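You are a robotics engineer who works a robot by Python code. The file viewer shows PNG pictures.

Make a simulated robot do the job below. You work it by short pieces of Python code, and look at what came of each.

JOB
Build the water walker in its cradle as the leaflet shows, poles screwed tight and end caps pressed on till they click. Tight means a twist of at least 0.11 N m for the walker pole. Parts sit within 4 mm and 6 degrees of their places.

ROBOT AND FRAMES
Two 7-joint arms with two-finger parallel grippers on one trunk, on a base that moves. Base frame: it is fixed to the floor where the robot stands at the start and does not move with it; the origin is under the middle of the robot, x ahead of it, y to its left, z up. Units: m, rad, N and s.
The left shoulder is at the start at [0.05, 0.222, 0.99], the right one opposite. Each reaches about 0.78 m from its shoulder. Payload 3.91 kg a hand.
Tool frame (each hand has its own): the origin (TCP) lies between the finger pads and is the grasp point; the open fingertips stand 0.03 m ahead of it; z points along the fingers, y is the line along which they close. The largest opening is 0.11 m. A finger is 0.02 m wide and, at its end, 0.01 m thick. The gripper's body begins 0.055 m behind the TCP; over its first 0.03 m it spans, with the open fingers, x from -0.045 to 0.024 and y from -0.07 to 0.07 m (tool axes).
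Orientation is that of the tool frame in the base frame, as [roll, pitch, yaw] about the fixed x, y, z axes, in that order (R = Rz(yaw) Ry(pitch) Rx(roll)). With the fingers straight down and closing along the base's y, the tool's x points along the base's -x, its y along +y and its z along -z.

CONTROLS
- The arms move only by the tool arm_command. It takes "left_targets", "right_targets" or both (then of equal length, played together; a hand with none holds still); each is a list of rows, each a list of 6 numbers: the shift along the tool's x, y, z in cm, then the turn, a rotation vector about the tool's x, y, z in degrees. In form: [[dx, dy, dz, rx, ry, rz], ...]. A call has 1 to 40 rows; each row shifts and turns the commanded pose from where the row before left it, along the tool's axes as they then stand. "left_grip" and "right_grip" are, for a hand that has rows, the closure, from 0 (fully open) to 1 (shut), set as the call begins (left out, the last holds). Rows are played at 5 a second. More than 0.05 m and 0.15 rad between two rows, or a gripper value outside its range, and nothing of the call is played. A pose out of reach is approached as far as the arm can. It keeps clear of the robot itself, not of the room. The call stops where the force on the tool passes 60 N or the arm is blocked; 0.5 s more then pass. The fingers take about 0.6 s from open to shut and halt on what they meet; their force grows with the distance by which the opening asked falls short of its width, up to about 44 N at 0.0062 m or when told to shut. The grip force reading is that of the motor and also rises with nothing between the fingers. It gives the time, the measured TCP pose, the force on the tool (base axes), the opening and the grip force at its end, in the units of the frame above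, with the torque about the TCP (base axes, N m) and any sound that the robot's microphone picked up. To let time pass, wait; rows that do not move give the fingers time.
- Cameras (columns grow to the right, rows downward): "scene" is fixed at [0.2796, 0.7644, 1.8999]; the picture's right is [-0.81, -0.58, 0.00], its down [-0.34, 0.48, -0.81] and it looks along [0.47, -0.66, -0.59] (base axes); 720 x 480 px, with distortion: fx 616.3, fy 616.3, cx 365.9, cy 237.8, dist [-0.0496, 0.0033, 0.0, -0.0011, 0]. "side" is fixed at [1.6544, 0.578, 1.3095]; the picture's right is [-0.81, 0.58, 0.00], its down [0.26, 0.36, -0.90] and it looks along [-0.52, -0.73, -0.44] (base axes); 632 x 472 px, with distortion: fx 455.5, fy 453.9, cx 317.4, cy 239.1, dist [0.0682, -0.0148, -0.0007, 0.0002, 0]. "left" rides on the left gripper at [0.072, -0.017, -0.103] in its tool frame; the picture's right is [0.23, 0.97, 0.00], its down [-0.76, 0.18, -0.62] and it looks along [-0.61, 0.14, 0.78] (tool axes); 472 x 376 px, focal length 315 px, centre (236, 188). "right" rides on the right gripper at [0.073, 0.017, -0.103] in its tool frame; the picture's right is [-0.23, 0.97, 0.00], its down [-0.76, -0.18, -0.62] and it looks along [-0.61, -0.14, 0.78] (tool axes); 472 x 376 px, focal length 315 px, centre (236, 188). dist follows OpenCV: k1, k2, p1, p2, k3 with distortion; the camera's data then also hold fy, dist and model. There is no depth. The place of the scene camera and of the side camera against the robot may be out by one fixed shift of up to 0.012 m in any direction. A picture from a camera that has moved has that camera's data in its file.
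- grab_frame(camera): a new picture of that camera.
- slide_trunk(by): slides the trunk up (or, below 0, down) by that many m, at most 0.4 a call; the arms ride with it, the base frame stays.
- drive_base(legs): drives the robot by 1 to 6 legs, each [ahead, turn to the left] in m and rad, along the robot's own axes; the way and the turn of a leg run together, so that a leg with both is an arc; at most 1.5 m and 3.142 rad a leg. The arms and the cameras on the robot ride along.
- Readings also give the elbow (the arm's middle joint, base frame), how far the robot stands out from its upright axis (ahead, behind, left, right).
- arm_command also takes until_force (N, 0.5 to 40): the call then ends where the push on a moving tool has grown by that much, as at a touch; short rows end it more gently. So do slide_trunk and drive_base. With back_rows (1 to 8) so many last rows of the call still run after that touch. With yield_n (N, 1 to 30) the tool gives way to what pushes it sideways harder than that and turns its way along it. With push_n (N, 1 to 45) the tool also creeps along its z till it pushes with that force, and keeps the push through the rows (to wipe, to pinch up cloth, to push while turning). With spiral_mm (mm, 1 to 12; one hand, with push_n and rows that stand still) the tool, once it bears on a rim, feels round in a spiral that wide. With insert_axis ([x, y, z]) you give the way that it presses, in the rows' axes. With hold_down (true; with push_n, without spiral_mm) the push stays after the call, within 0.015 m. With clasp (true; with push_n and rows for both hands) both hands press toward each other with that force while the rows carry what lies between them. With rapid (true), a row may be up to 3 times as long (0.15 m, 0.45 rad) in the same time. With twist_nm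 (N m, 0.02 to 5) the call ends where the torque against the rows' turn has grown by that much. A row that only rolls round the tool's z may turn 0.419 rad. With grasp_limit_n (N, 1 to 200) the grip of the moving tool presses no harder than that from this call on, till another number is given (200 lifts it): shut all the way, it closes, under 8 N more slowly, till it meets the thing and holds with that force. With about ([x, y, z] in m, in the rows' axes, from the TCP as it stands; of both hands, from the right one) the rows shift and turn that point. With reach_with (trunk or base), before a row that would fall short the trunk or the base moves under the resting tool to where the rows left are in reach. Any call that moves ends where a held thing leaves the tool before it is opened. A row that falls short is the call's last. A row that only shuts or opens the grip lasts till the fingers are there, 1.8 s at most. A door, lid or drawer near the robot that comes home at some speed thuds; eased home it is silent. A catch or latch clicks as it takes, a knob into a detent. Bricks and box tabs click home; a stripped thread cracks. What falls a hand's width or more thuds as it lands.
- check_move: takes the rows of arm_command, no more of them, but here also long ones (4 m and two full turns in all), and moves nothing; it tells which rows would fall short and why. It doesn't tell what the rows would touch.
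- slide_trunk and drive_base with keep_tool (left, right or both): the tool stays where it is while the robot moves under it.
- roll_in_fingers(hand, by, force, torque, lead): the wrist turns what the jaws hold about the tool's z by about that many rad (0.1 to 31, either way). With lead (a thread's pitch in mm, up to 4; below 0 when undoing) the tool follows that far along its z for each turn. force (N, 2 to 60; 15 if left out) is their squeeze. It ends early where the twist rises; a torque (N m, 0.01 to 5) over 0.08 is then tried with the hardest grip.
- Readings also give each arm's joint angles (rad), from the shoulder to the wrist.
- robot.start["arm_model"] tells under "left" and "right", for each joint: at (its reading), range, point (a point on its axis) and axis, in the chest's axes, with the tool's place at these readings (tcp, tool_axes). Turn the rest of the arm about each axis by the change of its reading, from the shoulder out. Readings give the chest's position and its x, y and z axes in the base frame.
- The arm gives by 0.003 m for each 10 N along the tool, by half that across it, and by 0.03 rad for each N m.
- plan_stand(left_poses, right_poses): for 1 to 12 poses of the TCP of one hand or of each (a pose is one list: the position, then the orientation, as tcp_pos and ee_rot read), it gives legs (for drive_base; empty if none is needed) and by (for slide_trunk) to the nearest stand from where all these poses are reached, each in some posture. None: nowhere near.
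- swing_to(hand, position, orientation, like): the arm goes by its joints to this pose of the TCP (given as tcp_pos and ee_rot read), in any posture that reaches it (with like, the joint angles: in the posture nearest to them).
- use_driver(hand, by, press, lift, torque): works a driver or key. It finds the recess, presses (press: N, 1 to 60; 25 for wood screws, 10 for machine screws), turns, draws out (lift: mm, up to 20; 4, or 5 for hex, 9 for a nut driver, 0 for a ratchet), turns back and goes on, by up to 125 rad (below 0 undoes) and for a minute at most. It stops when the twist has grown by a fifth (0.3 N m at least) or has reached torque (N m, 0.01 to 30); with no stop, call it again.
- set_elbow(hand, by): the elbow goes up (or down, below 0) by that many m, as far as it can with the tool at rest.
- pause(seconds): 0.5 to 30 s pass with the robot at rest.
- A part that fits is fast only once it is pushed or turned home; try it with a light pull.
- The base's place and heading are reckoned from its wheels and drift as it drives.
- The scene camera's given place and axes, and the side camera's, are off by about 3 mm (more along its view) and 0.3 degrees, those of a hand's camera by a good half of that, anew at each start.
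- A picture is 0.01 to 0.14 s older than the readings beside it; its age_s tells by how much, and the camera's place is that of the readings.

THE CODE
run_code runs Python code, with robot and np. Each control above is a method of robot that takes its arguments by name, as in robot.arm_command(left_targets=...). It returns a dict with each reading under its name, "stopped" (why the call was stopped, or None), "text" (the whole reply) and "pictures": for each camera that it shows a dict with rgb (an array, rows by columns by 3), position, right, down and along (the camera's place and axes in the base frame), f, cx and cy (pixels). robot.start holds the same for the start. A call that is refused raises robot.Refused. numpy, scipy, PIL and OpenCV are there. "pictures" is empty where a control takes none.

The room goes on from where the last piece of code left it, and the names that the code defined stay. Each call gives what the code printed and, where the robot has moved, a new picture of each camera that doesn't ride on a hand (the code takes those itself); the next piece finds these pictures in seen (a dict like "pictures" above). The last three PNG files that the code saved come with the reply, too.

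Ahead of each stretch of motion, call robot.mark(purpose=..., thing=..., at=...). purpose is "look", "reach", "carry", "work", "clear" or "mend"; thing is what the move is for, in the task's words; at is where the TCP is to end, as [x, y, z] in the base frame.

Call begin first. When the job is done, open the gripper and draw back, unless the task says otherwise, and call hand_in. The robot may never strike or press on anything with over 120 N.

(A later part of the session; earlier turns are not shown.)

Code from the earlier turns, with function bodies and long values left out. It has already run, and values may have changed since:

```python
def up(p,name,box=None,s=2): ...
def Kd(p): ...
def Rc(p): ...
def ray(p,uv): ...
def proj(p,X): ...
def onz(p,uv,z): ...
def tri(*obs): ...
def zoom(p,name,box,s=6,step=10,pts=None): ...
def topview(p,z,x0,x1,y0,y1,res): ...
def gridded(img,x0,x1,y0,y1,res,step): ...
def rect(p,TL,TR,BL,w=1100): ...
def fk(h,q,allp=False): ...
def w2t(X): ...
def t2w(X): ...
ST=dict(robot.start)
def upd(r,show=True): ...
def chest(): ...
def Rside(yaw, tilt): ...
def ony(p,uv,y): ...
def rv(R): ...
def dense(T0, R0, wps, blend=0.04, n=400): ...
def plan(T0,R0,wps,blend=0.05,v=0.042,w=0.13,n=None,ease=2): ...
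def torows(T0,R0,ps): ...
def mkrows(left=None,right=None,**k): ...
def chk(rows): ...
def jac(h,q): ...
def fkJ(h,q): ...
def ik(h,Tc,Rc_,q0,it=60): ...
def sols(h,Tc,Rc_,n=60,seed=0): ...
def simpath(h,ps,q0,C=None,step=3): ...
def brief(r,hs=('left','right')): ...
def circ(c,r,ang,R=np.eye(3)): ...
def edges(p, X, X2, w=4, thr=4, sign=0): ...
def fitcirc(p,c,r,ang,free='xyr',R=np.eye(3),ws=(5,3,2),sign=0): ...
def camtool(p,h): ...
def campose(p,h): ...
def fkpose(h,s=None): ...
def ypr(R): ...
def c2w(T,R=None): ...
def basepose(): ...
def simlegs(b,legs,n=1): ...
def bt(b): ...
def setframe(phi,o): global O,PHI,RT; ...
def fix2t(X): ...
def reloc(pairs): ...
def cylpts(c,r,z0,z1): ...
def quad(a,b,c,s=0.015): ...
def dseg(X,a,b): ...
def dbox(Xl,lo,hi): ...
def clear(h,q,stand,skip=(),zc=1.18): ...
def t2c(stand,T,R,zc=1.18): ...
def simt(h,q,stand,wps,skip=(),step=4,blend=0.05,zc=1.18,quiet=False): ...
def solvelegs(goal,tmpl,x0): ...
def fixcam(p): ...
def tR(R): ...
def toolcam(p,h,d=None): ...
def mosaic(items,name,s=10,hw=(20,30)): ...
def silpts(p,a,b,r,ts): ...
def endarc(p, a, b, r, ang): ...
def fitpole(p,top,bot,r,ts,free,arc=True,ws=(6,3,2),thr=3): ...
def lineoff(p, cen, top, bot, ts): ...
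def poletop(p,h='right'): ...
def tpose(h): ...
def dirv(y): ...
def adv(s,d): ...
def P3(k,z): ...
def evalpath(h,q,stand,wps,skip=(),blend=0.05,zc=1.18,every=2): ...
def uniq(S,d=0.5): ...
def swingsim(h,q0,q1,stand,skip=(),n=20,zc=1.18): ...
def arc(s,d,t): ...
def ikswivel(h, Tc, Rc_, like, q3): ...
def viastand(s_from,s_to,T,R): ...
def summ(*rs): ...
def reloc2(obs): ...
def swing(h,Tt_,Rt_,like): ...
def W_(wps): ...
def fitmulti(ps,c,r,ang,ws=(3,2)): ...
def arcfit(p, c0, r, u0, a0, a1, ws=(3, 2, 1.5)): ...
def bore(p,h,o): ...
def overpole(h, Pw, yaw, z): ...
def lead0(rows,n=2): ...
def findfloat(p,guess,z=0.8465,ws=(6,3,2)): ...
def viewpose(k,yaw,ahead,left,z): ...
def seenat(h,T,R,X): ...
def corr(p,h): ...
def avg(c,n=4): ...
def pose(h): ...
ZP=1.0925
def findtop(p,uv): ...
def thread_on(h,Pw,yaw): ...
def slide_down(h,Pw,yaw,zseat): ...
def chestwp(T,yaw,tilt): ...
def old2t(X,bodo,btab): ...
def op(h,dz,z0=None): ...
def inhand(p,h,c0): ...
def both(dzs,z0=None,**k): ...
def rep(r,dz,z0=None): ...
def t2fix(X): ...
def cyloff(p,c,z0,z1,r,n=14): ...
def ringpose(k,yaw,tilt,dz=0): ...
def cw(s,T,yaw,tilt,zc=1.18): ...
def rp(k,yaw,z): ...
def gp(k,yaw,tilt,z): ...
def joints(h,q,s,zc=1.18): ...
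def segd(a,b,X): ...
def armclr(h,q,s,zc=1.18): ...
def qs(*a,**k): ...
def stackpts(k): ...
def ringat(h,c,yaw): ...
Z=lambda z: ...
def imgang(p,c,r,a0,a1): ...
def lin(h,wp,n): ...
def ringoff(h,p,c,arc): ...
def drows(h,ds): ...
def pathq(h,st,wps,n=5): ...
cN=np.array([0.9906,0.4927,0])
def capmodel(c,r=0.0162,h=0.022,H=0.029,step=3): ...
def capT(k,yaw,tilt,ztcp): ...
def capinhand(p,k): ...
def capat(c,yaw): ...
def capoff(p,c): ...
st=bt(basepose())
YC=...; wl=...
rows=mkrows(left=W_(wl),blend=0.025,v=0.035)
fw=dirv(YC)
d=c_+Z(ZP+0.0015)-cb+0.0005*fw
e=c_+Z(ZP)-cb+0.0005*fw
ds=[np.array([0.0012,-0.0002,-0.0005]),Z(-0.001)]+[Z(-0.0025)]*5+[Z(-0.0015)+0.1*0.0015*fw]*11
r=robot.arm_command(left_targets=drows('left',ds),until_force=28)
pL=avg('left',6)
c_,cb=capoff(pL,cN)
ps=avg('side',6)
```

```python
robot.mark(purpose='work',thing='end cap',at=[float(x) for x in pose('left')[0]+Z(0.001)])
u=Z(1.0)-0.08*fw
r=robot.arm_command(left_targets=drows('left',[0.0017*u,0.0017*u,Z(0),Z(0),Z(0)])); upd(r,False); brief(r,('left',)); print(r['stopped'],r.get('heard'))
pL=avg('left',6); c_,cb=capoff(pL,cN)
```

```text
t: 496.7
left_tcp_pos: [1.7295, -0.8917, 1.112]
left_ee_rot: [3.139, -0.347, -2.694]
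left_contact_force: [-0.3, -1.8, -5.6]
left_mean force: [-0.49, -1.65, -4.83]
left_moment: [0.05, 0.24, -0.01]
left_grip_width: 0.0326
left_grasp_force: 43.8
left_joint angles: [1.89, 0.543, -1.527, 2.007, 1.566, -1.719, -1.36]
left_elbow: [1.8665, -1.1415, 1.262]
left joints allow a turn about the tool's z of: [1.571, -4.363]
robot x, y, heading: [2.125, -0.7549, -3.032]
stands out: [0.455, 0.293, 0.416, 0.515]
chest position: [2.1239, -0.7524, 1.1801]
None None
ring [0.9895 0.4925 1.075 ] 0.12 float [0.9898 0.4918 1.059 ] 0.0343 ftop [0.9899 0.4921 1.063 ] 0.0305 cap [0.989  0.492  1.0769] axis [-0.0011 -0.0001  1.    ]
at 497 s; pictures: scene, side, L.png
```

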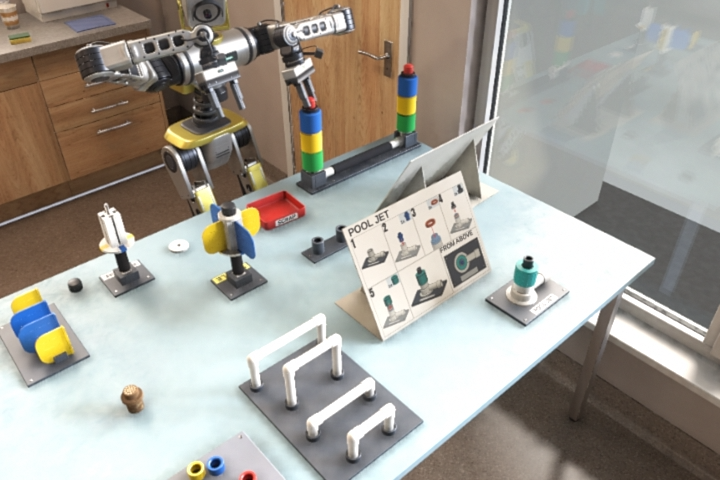

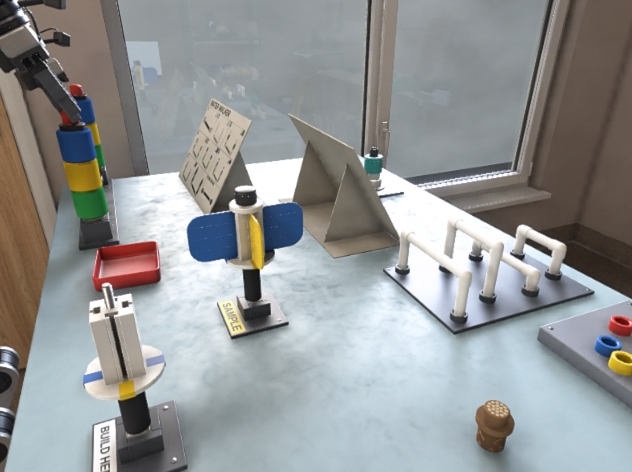

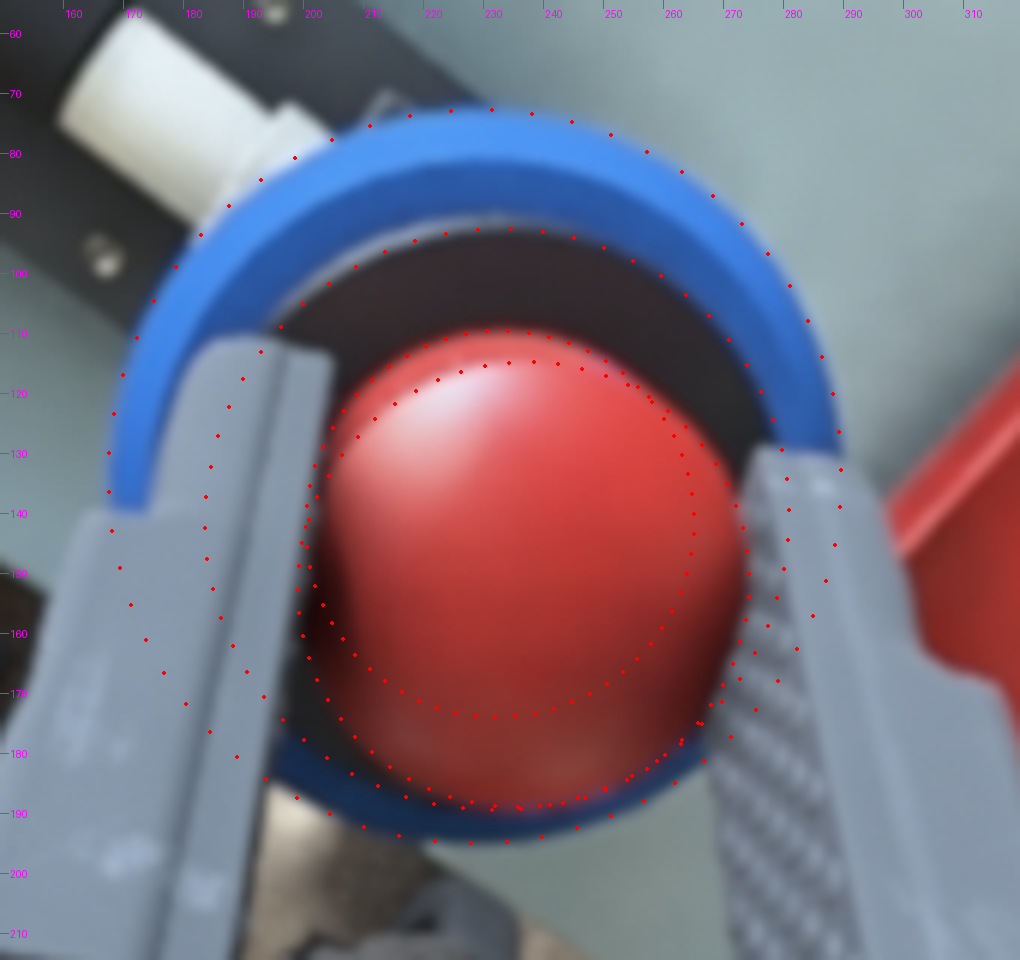

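```python
TL,RL=tpose('left')
Te,Re=np.array([1.04,0.38,1.25]),Rside(200,55)
robot.mark(purpose='clear',thing='end cap',at=[float(x) for x in t2w(Te)])
rows=mkrows(left=W_([(TL+Z(0.065),RL),(Te,Re)]),blend=0.02,v=0.03)
simt('left',ST['left_joint angles'],st,[(TL,RL),(TL+Z(0.065),RL),(Te,Re)],step=3,blend=0.02)
if chk(rows):
    r=robot.arm_command(left_targets=[[0]*6],left_grip=0.3); upd(r,False); print(r['left_grip_width'],r.get('heard'))
    r=robot.arm_command(**rows); upd(r,False); brief(r); print(r['stopped'],r.get('heard'))
    pL=avg('left',6); up(pL,'L.png')
    pc=avg('scene',8); zoom(pc,'C.png',(280,50,440,200),6,10)
    ps=avg('side',8); zoom(ps,'S.png',(35,70,135,260),5,10)
```

```text
0 [ 1.91  0.54 -1.51  1.99  1.59 -1.74 -1.37] e 0.000 [0.3  0.36 0.09] (0.03, 'fN/fing')
   3 [ 2.07  0.68 -1.4   2.03  1.67 -1.86 -1.52] e 0.000 [0.26 0.4  0.12] (0.087, 'pN/fing')
   6 [ 2.16  0.92 -1.33  2.14  1.65 -1.91 -1.72] e 0.000 [0.21 0.45 0.11] (0.136, 'pN/fing')
7 end [ 2.16  0.92 -1.33  2.14  1.65 -1.91 -1.72] elbow [0.21 0.45 0.11] maxerr 0.000 margin 0.10 jump 0.12 (0.03, 'fN/fing', 0)
9 rows: every row is in reach
0.0769 None
t: 500.7
left_tcp_pos: [1.7731, -1.0068, 1.2522]
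left_ee_rot: [-3.134, -0.608, -2.796]
left_contact_force: [-0.8, -0.4, 0.5]
left_moment: [0.0, 0.01, 0.0]
left_grip_width: 0.0769
left_grasp_force: 0.1
left_joint angles: [2.274, 0.923, -1.457, 2.122, 1.682, -1.838, -1.742]
left_elbow: [1.9753, -1.2194, 1.3105]
right_tcp_pos: [1.7047, -0.5999, 1.1804]
right_ee_rot: [-3.139, -0.44, -3.037]
right_contact_force: [-0.4, 1.1, 0.3]
right_moment: [0.03, 0.0, -0.01]
right_grip_width: 0.0626
right_grasp_force: 0.0
right_joint angles: [2.361, 0.939, -1.831, 2.122, 1.759, -1.487, -1.99]
right_elbow: [1.8875, -0.3254, 1.3128]
left joints allow a turn about the tool's z of: [1.222, -4.712]
robot x, y, heading: [2.125, -0.7549, -3.032]
stands out: [0.443, 0.293, 0.509, 0.515]
chest position: [2.1242, -0.752, 1.1801]
None None
at 501 s; pictures: scene, side, L.png, C.png, S.png
```

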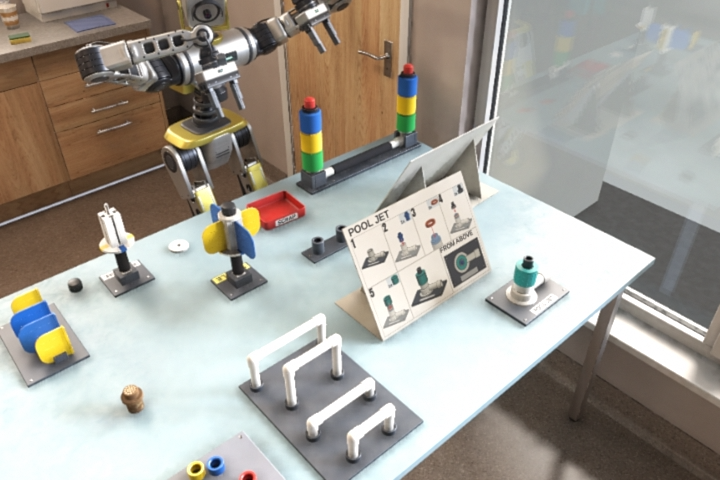

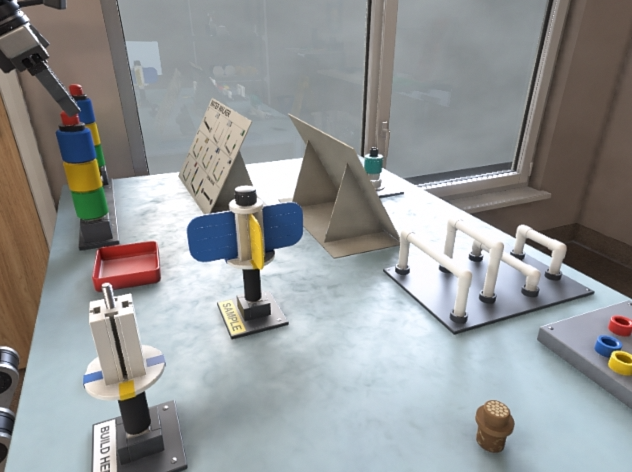

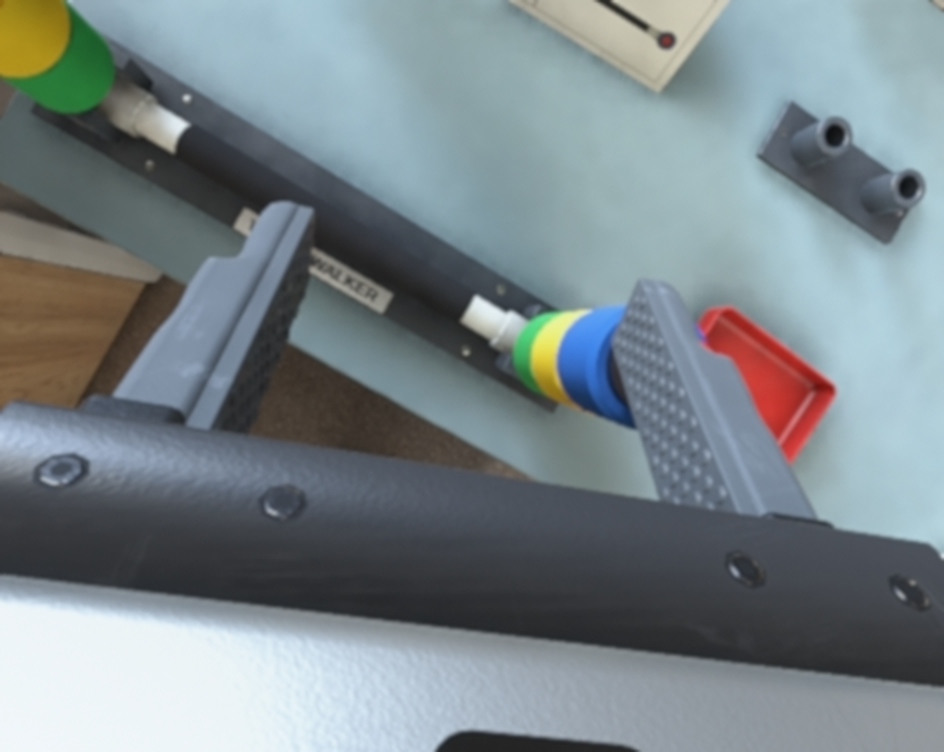

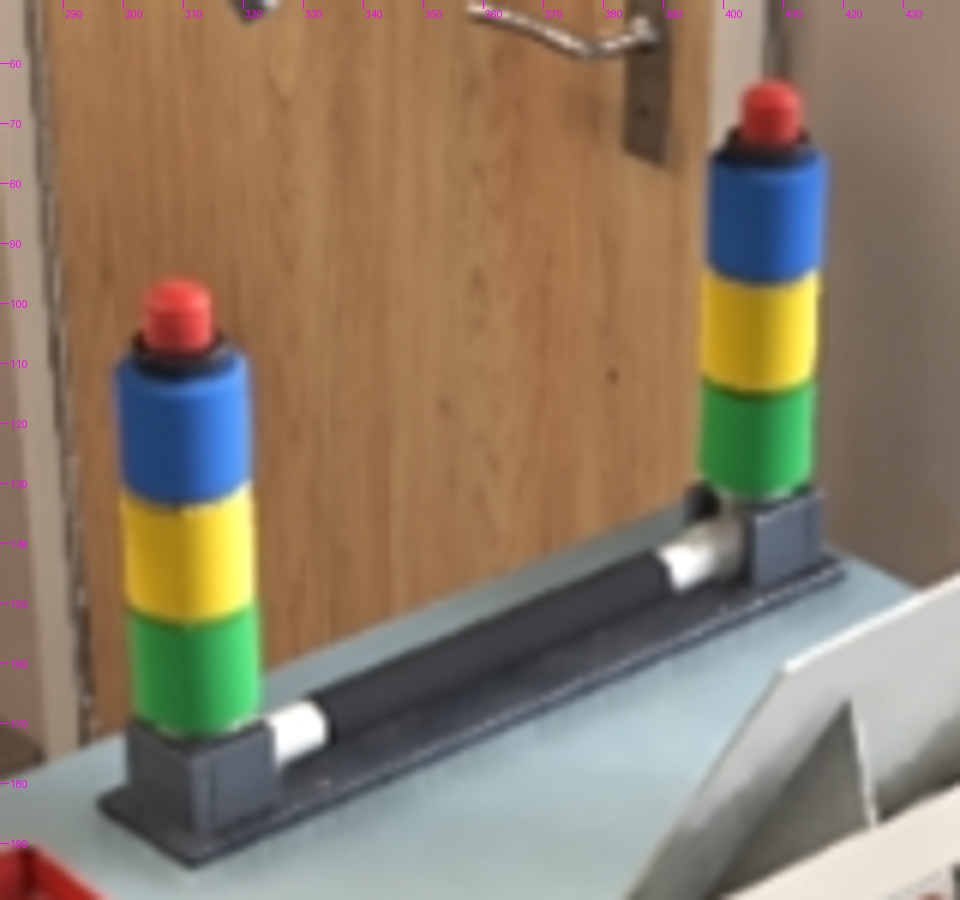

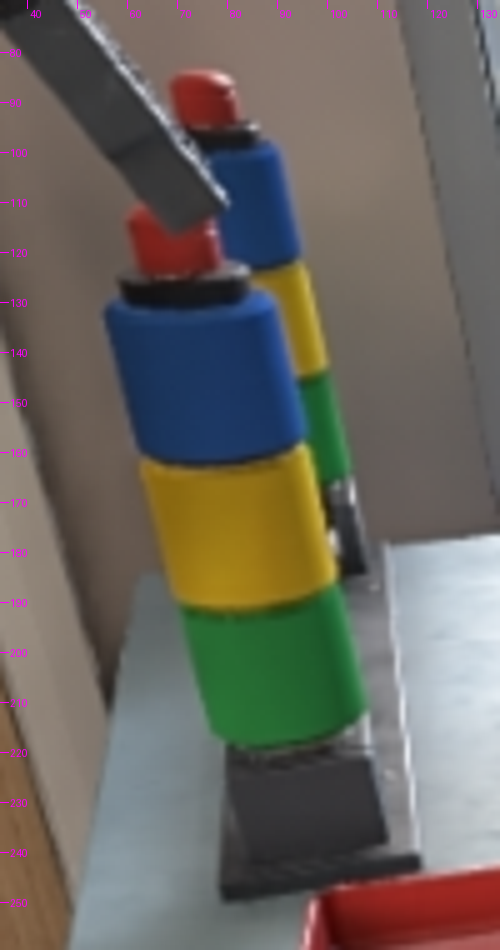

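```python
from PIL import Image
s0=robot.start['pictures']
for nm,p in (('scene',pc),('side',ps)):
    a=np.asarray(s0[nm]['rgb']).astype(np.uint8); b=np.clip(np.asarray(p['rgb']),0,255).astype(np.uint8)
    Image.fromarray(np.hstack([a,b])).save(nm+'_cmp.png')
print(tpose('left')[0],tpose('right')[0])
```

```text
[1.0383 0.3815 1.2536] [0.9746 0.7882 1.1815]
at 501 s; pictures: scene_cmp.png, side_cmp.png
```

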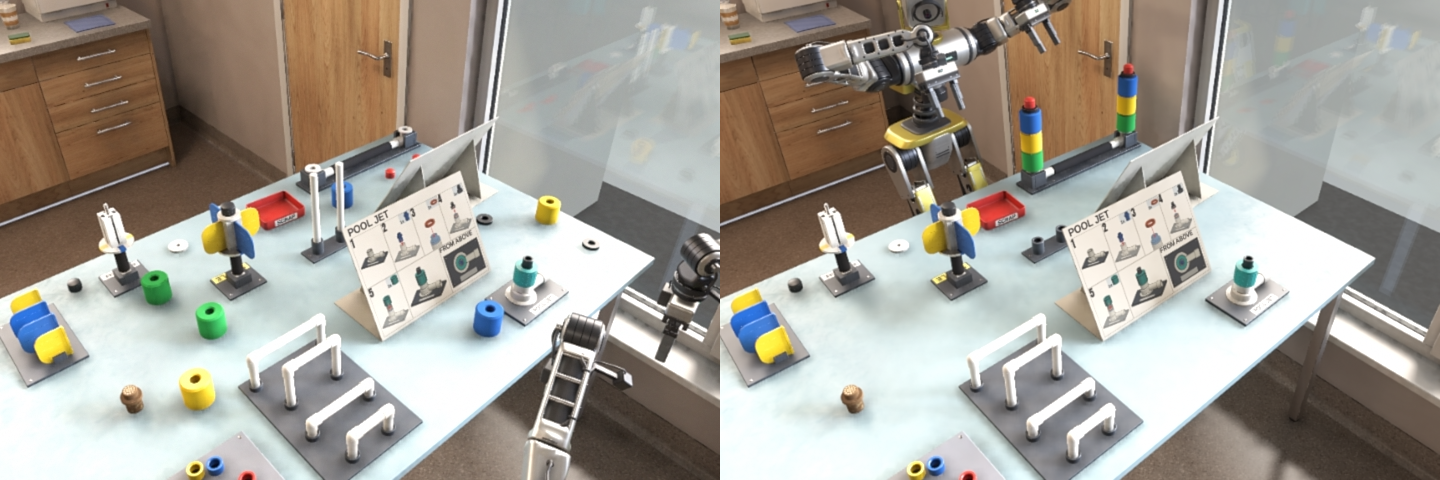

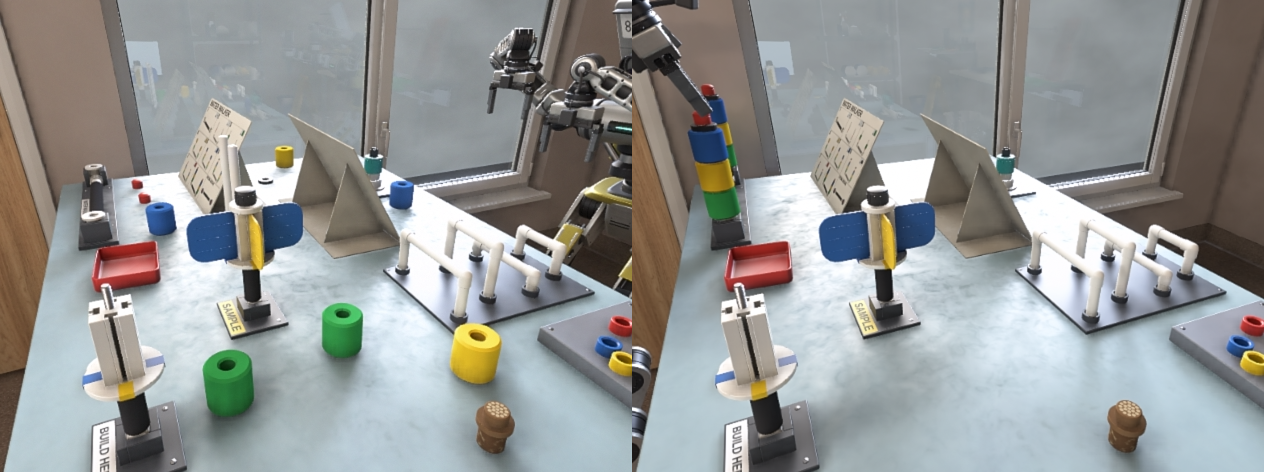

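Request:
hand_in()

```text
Handed in.
```

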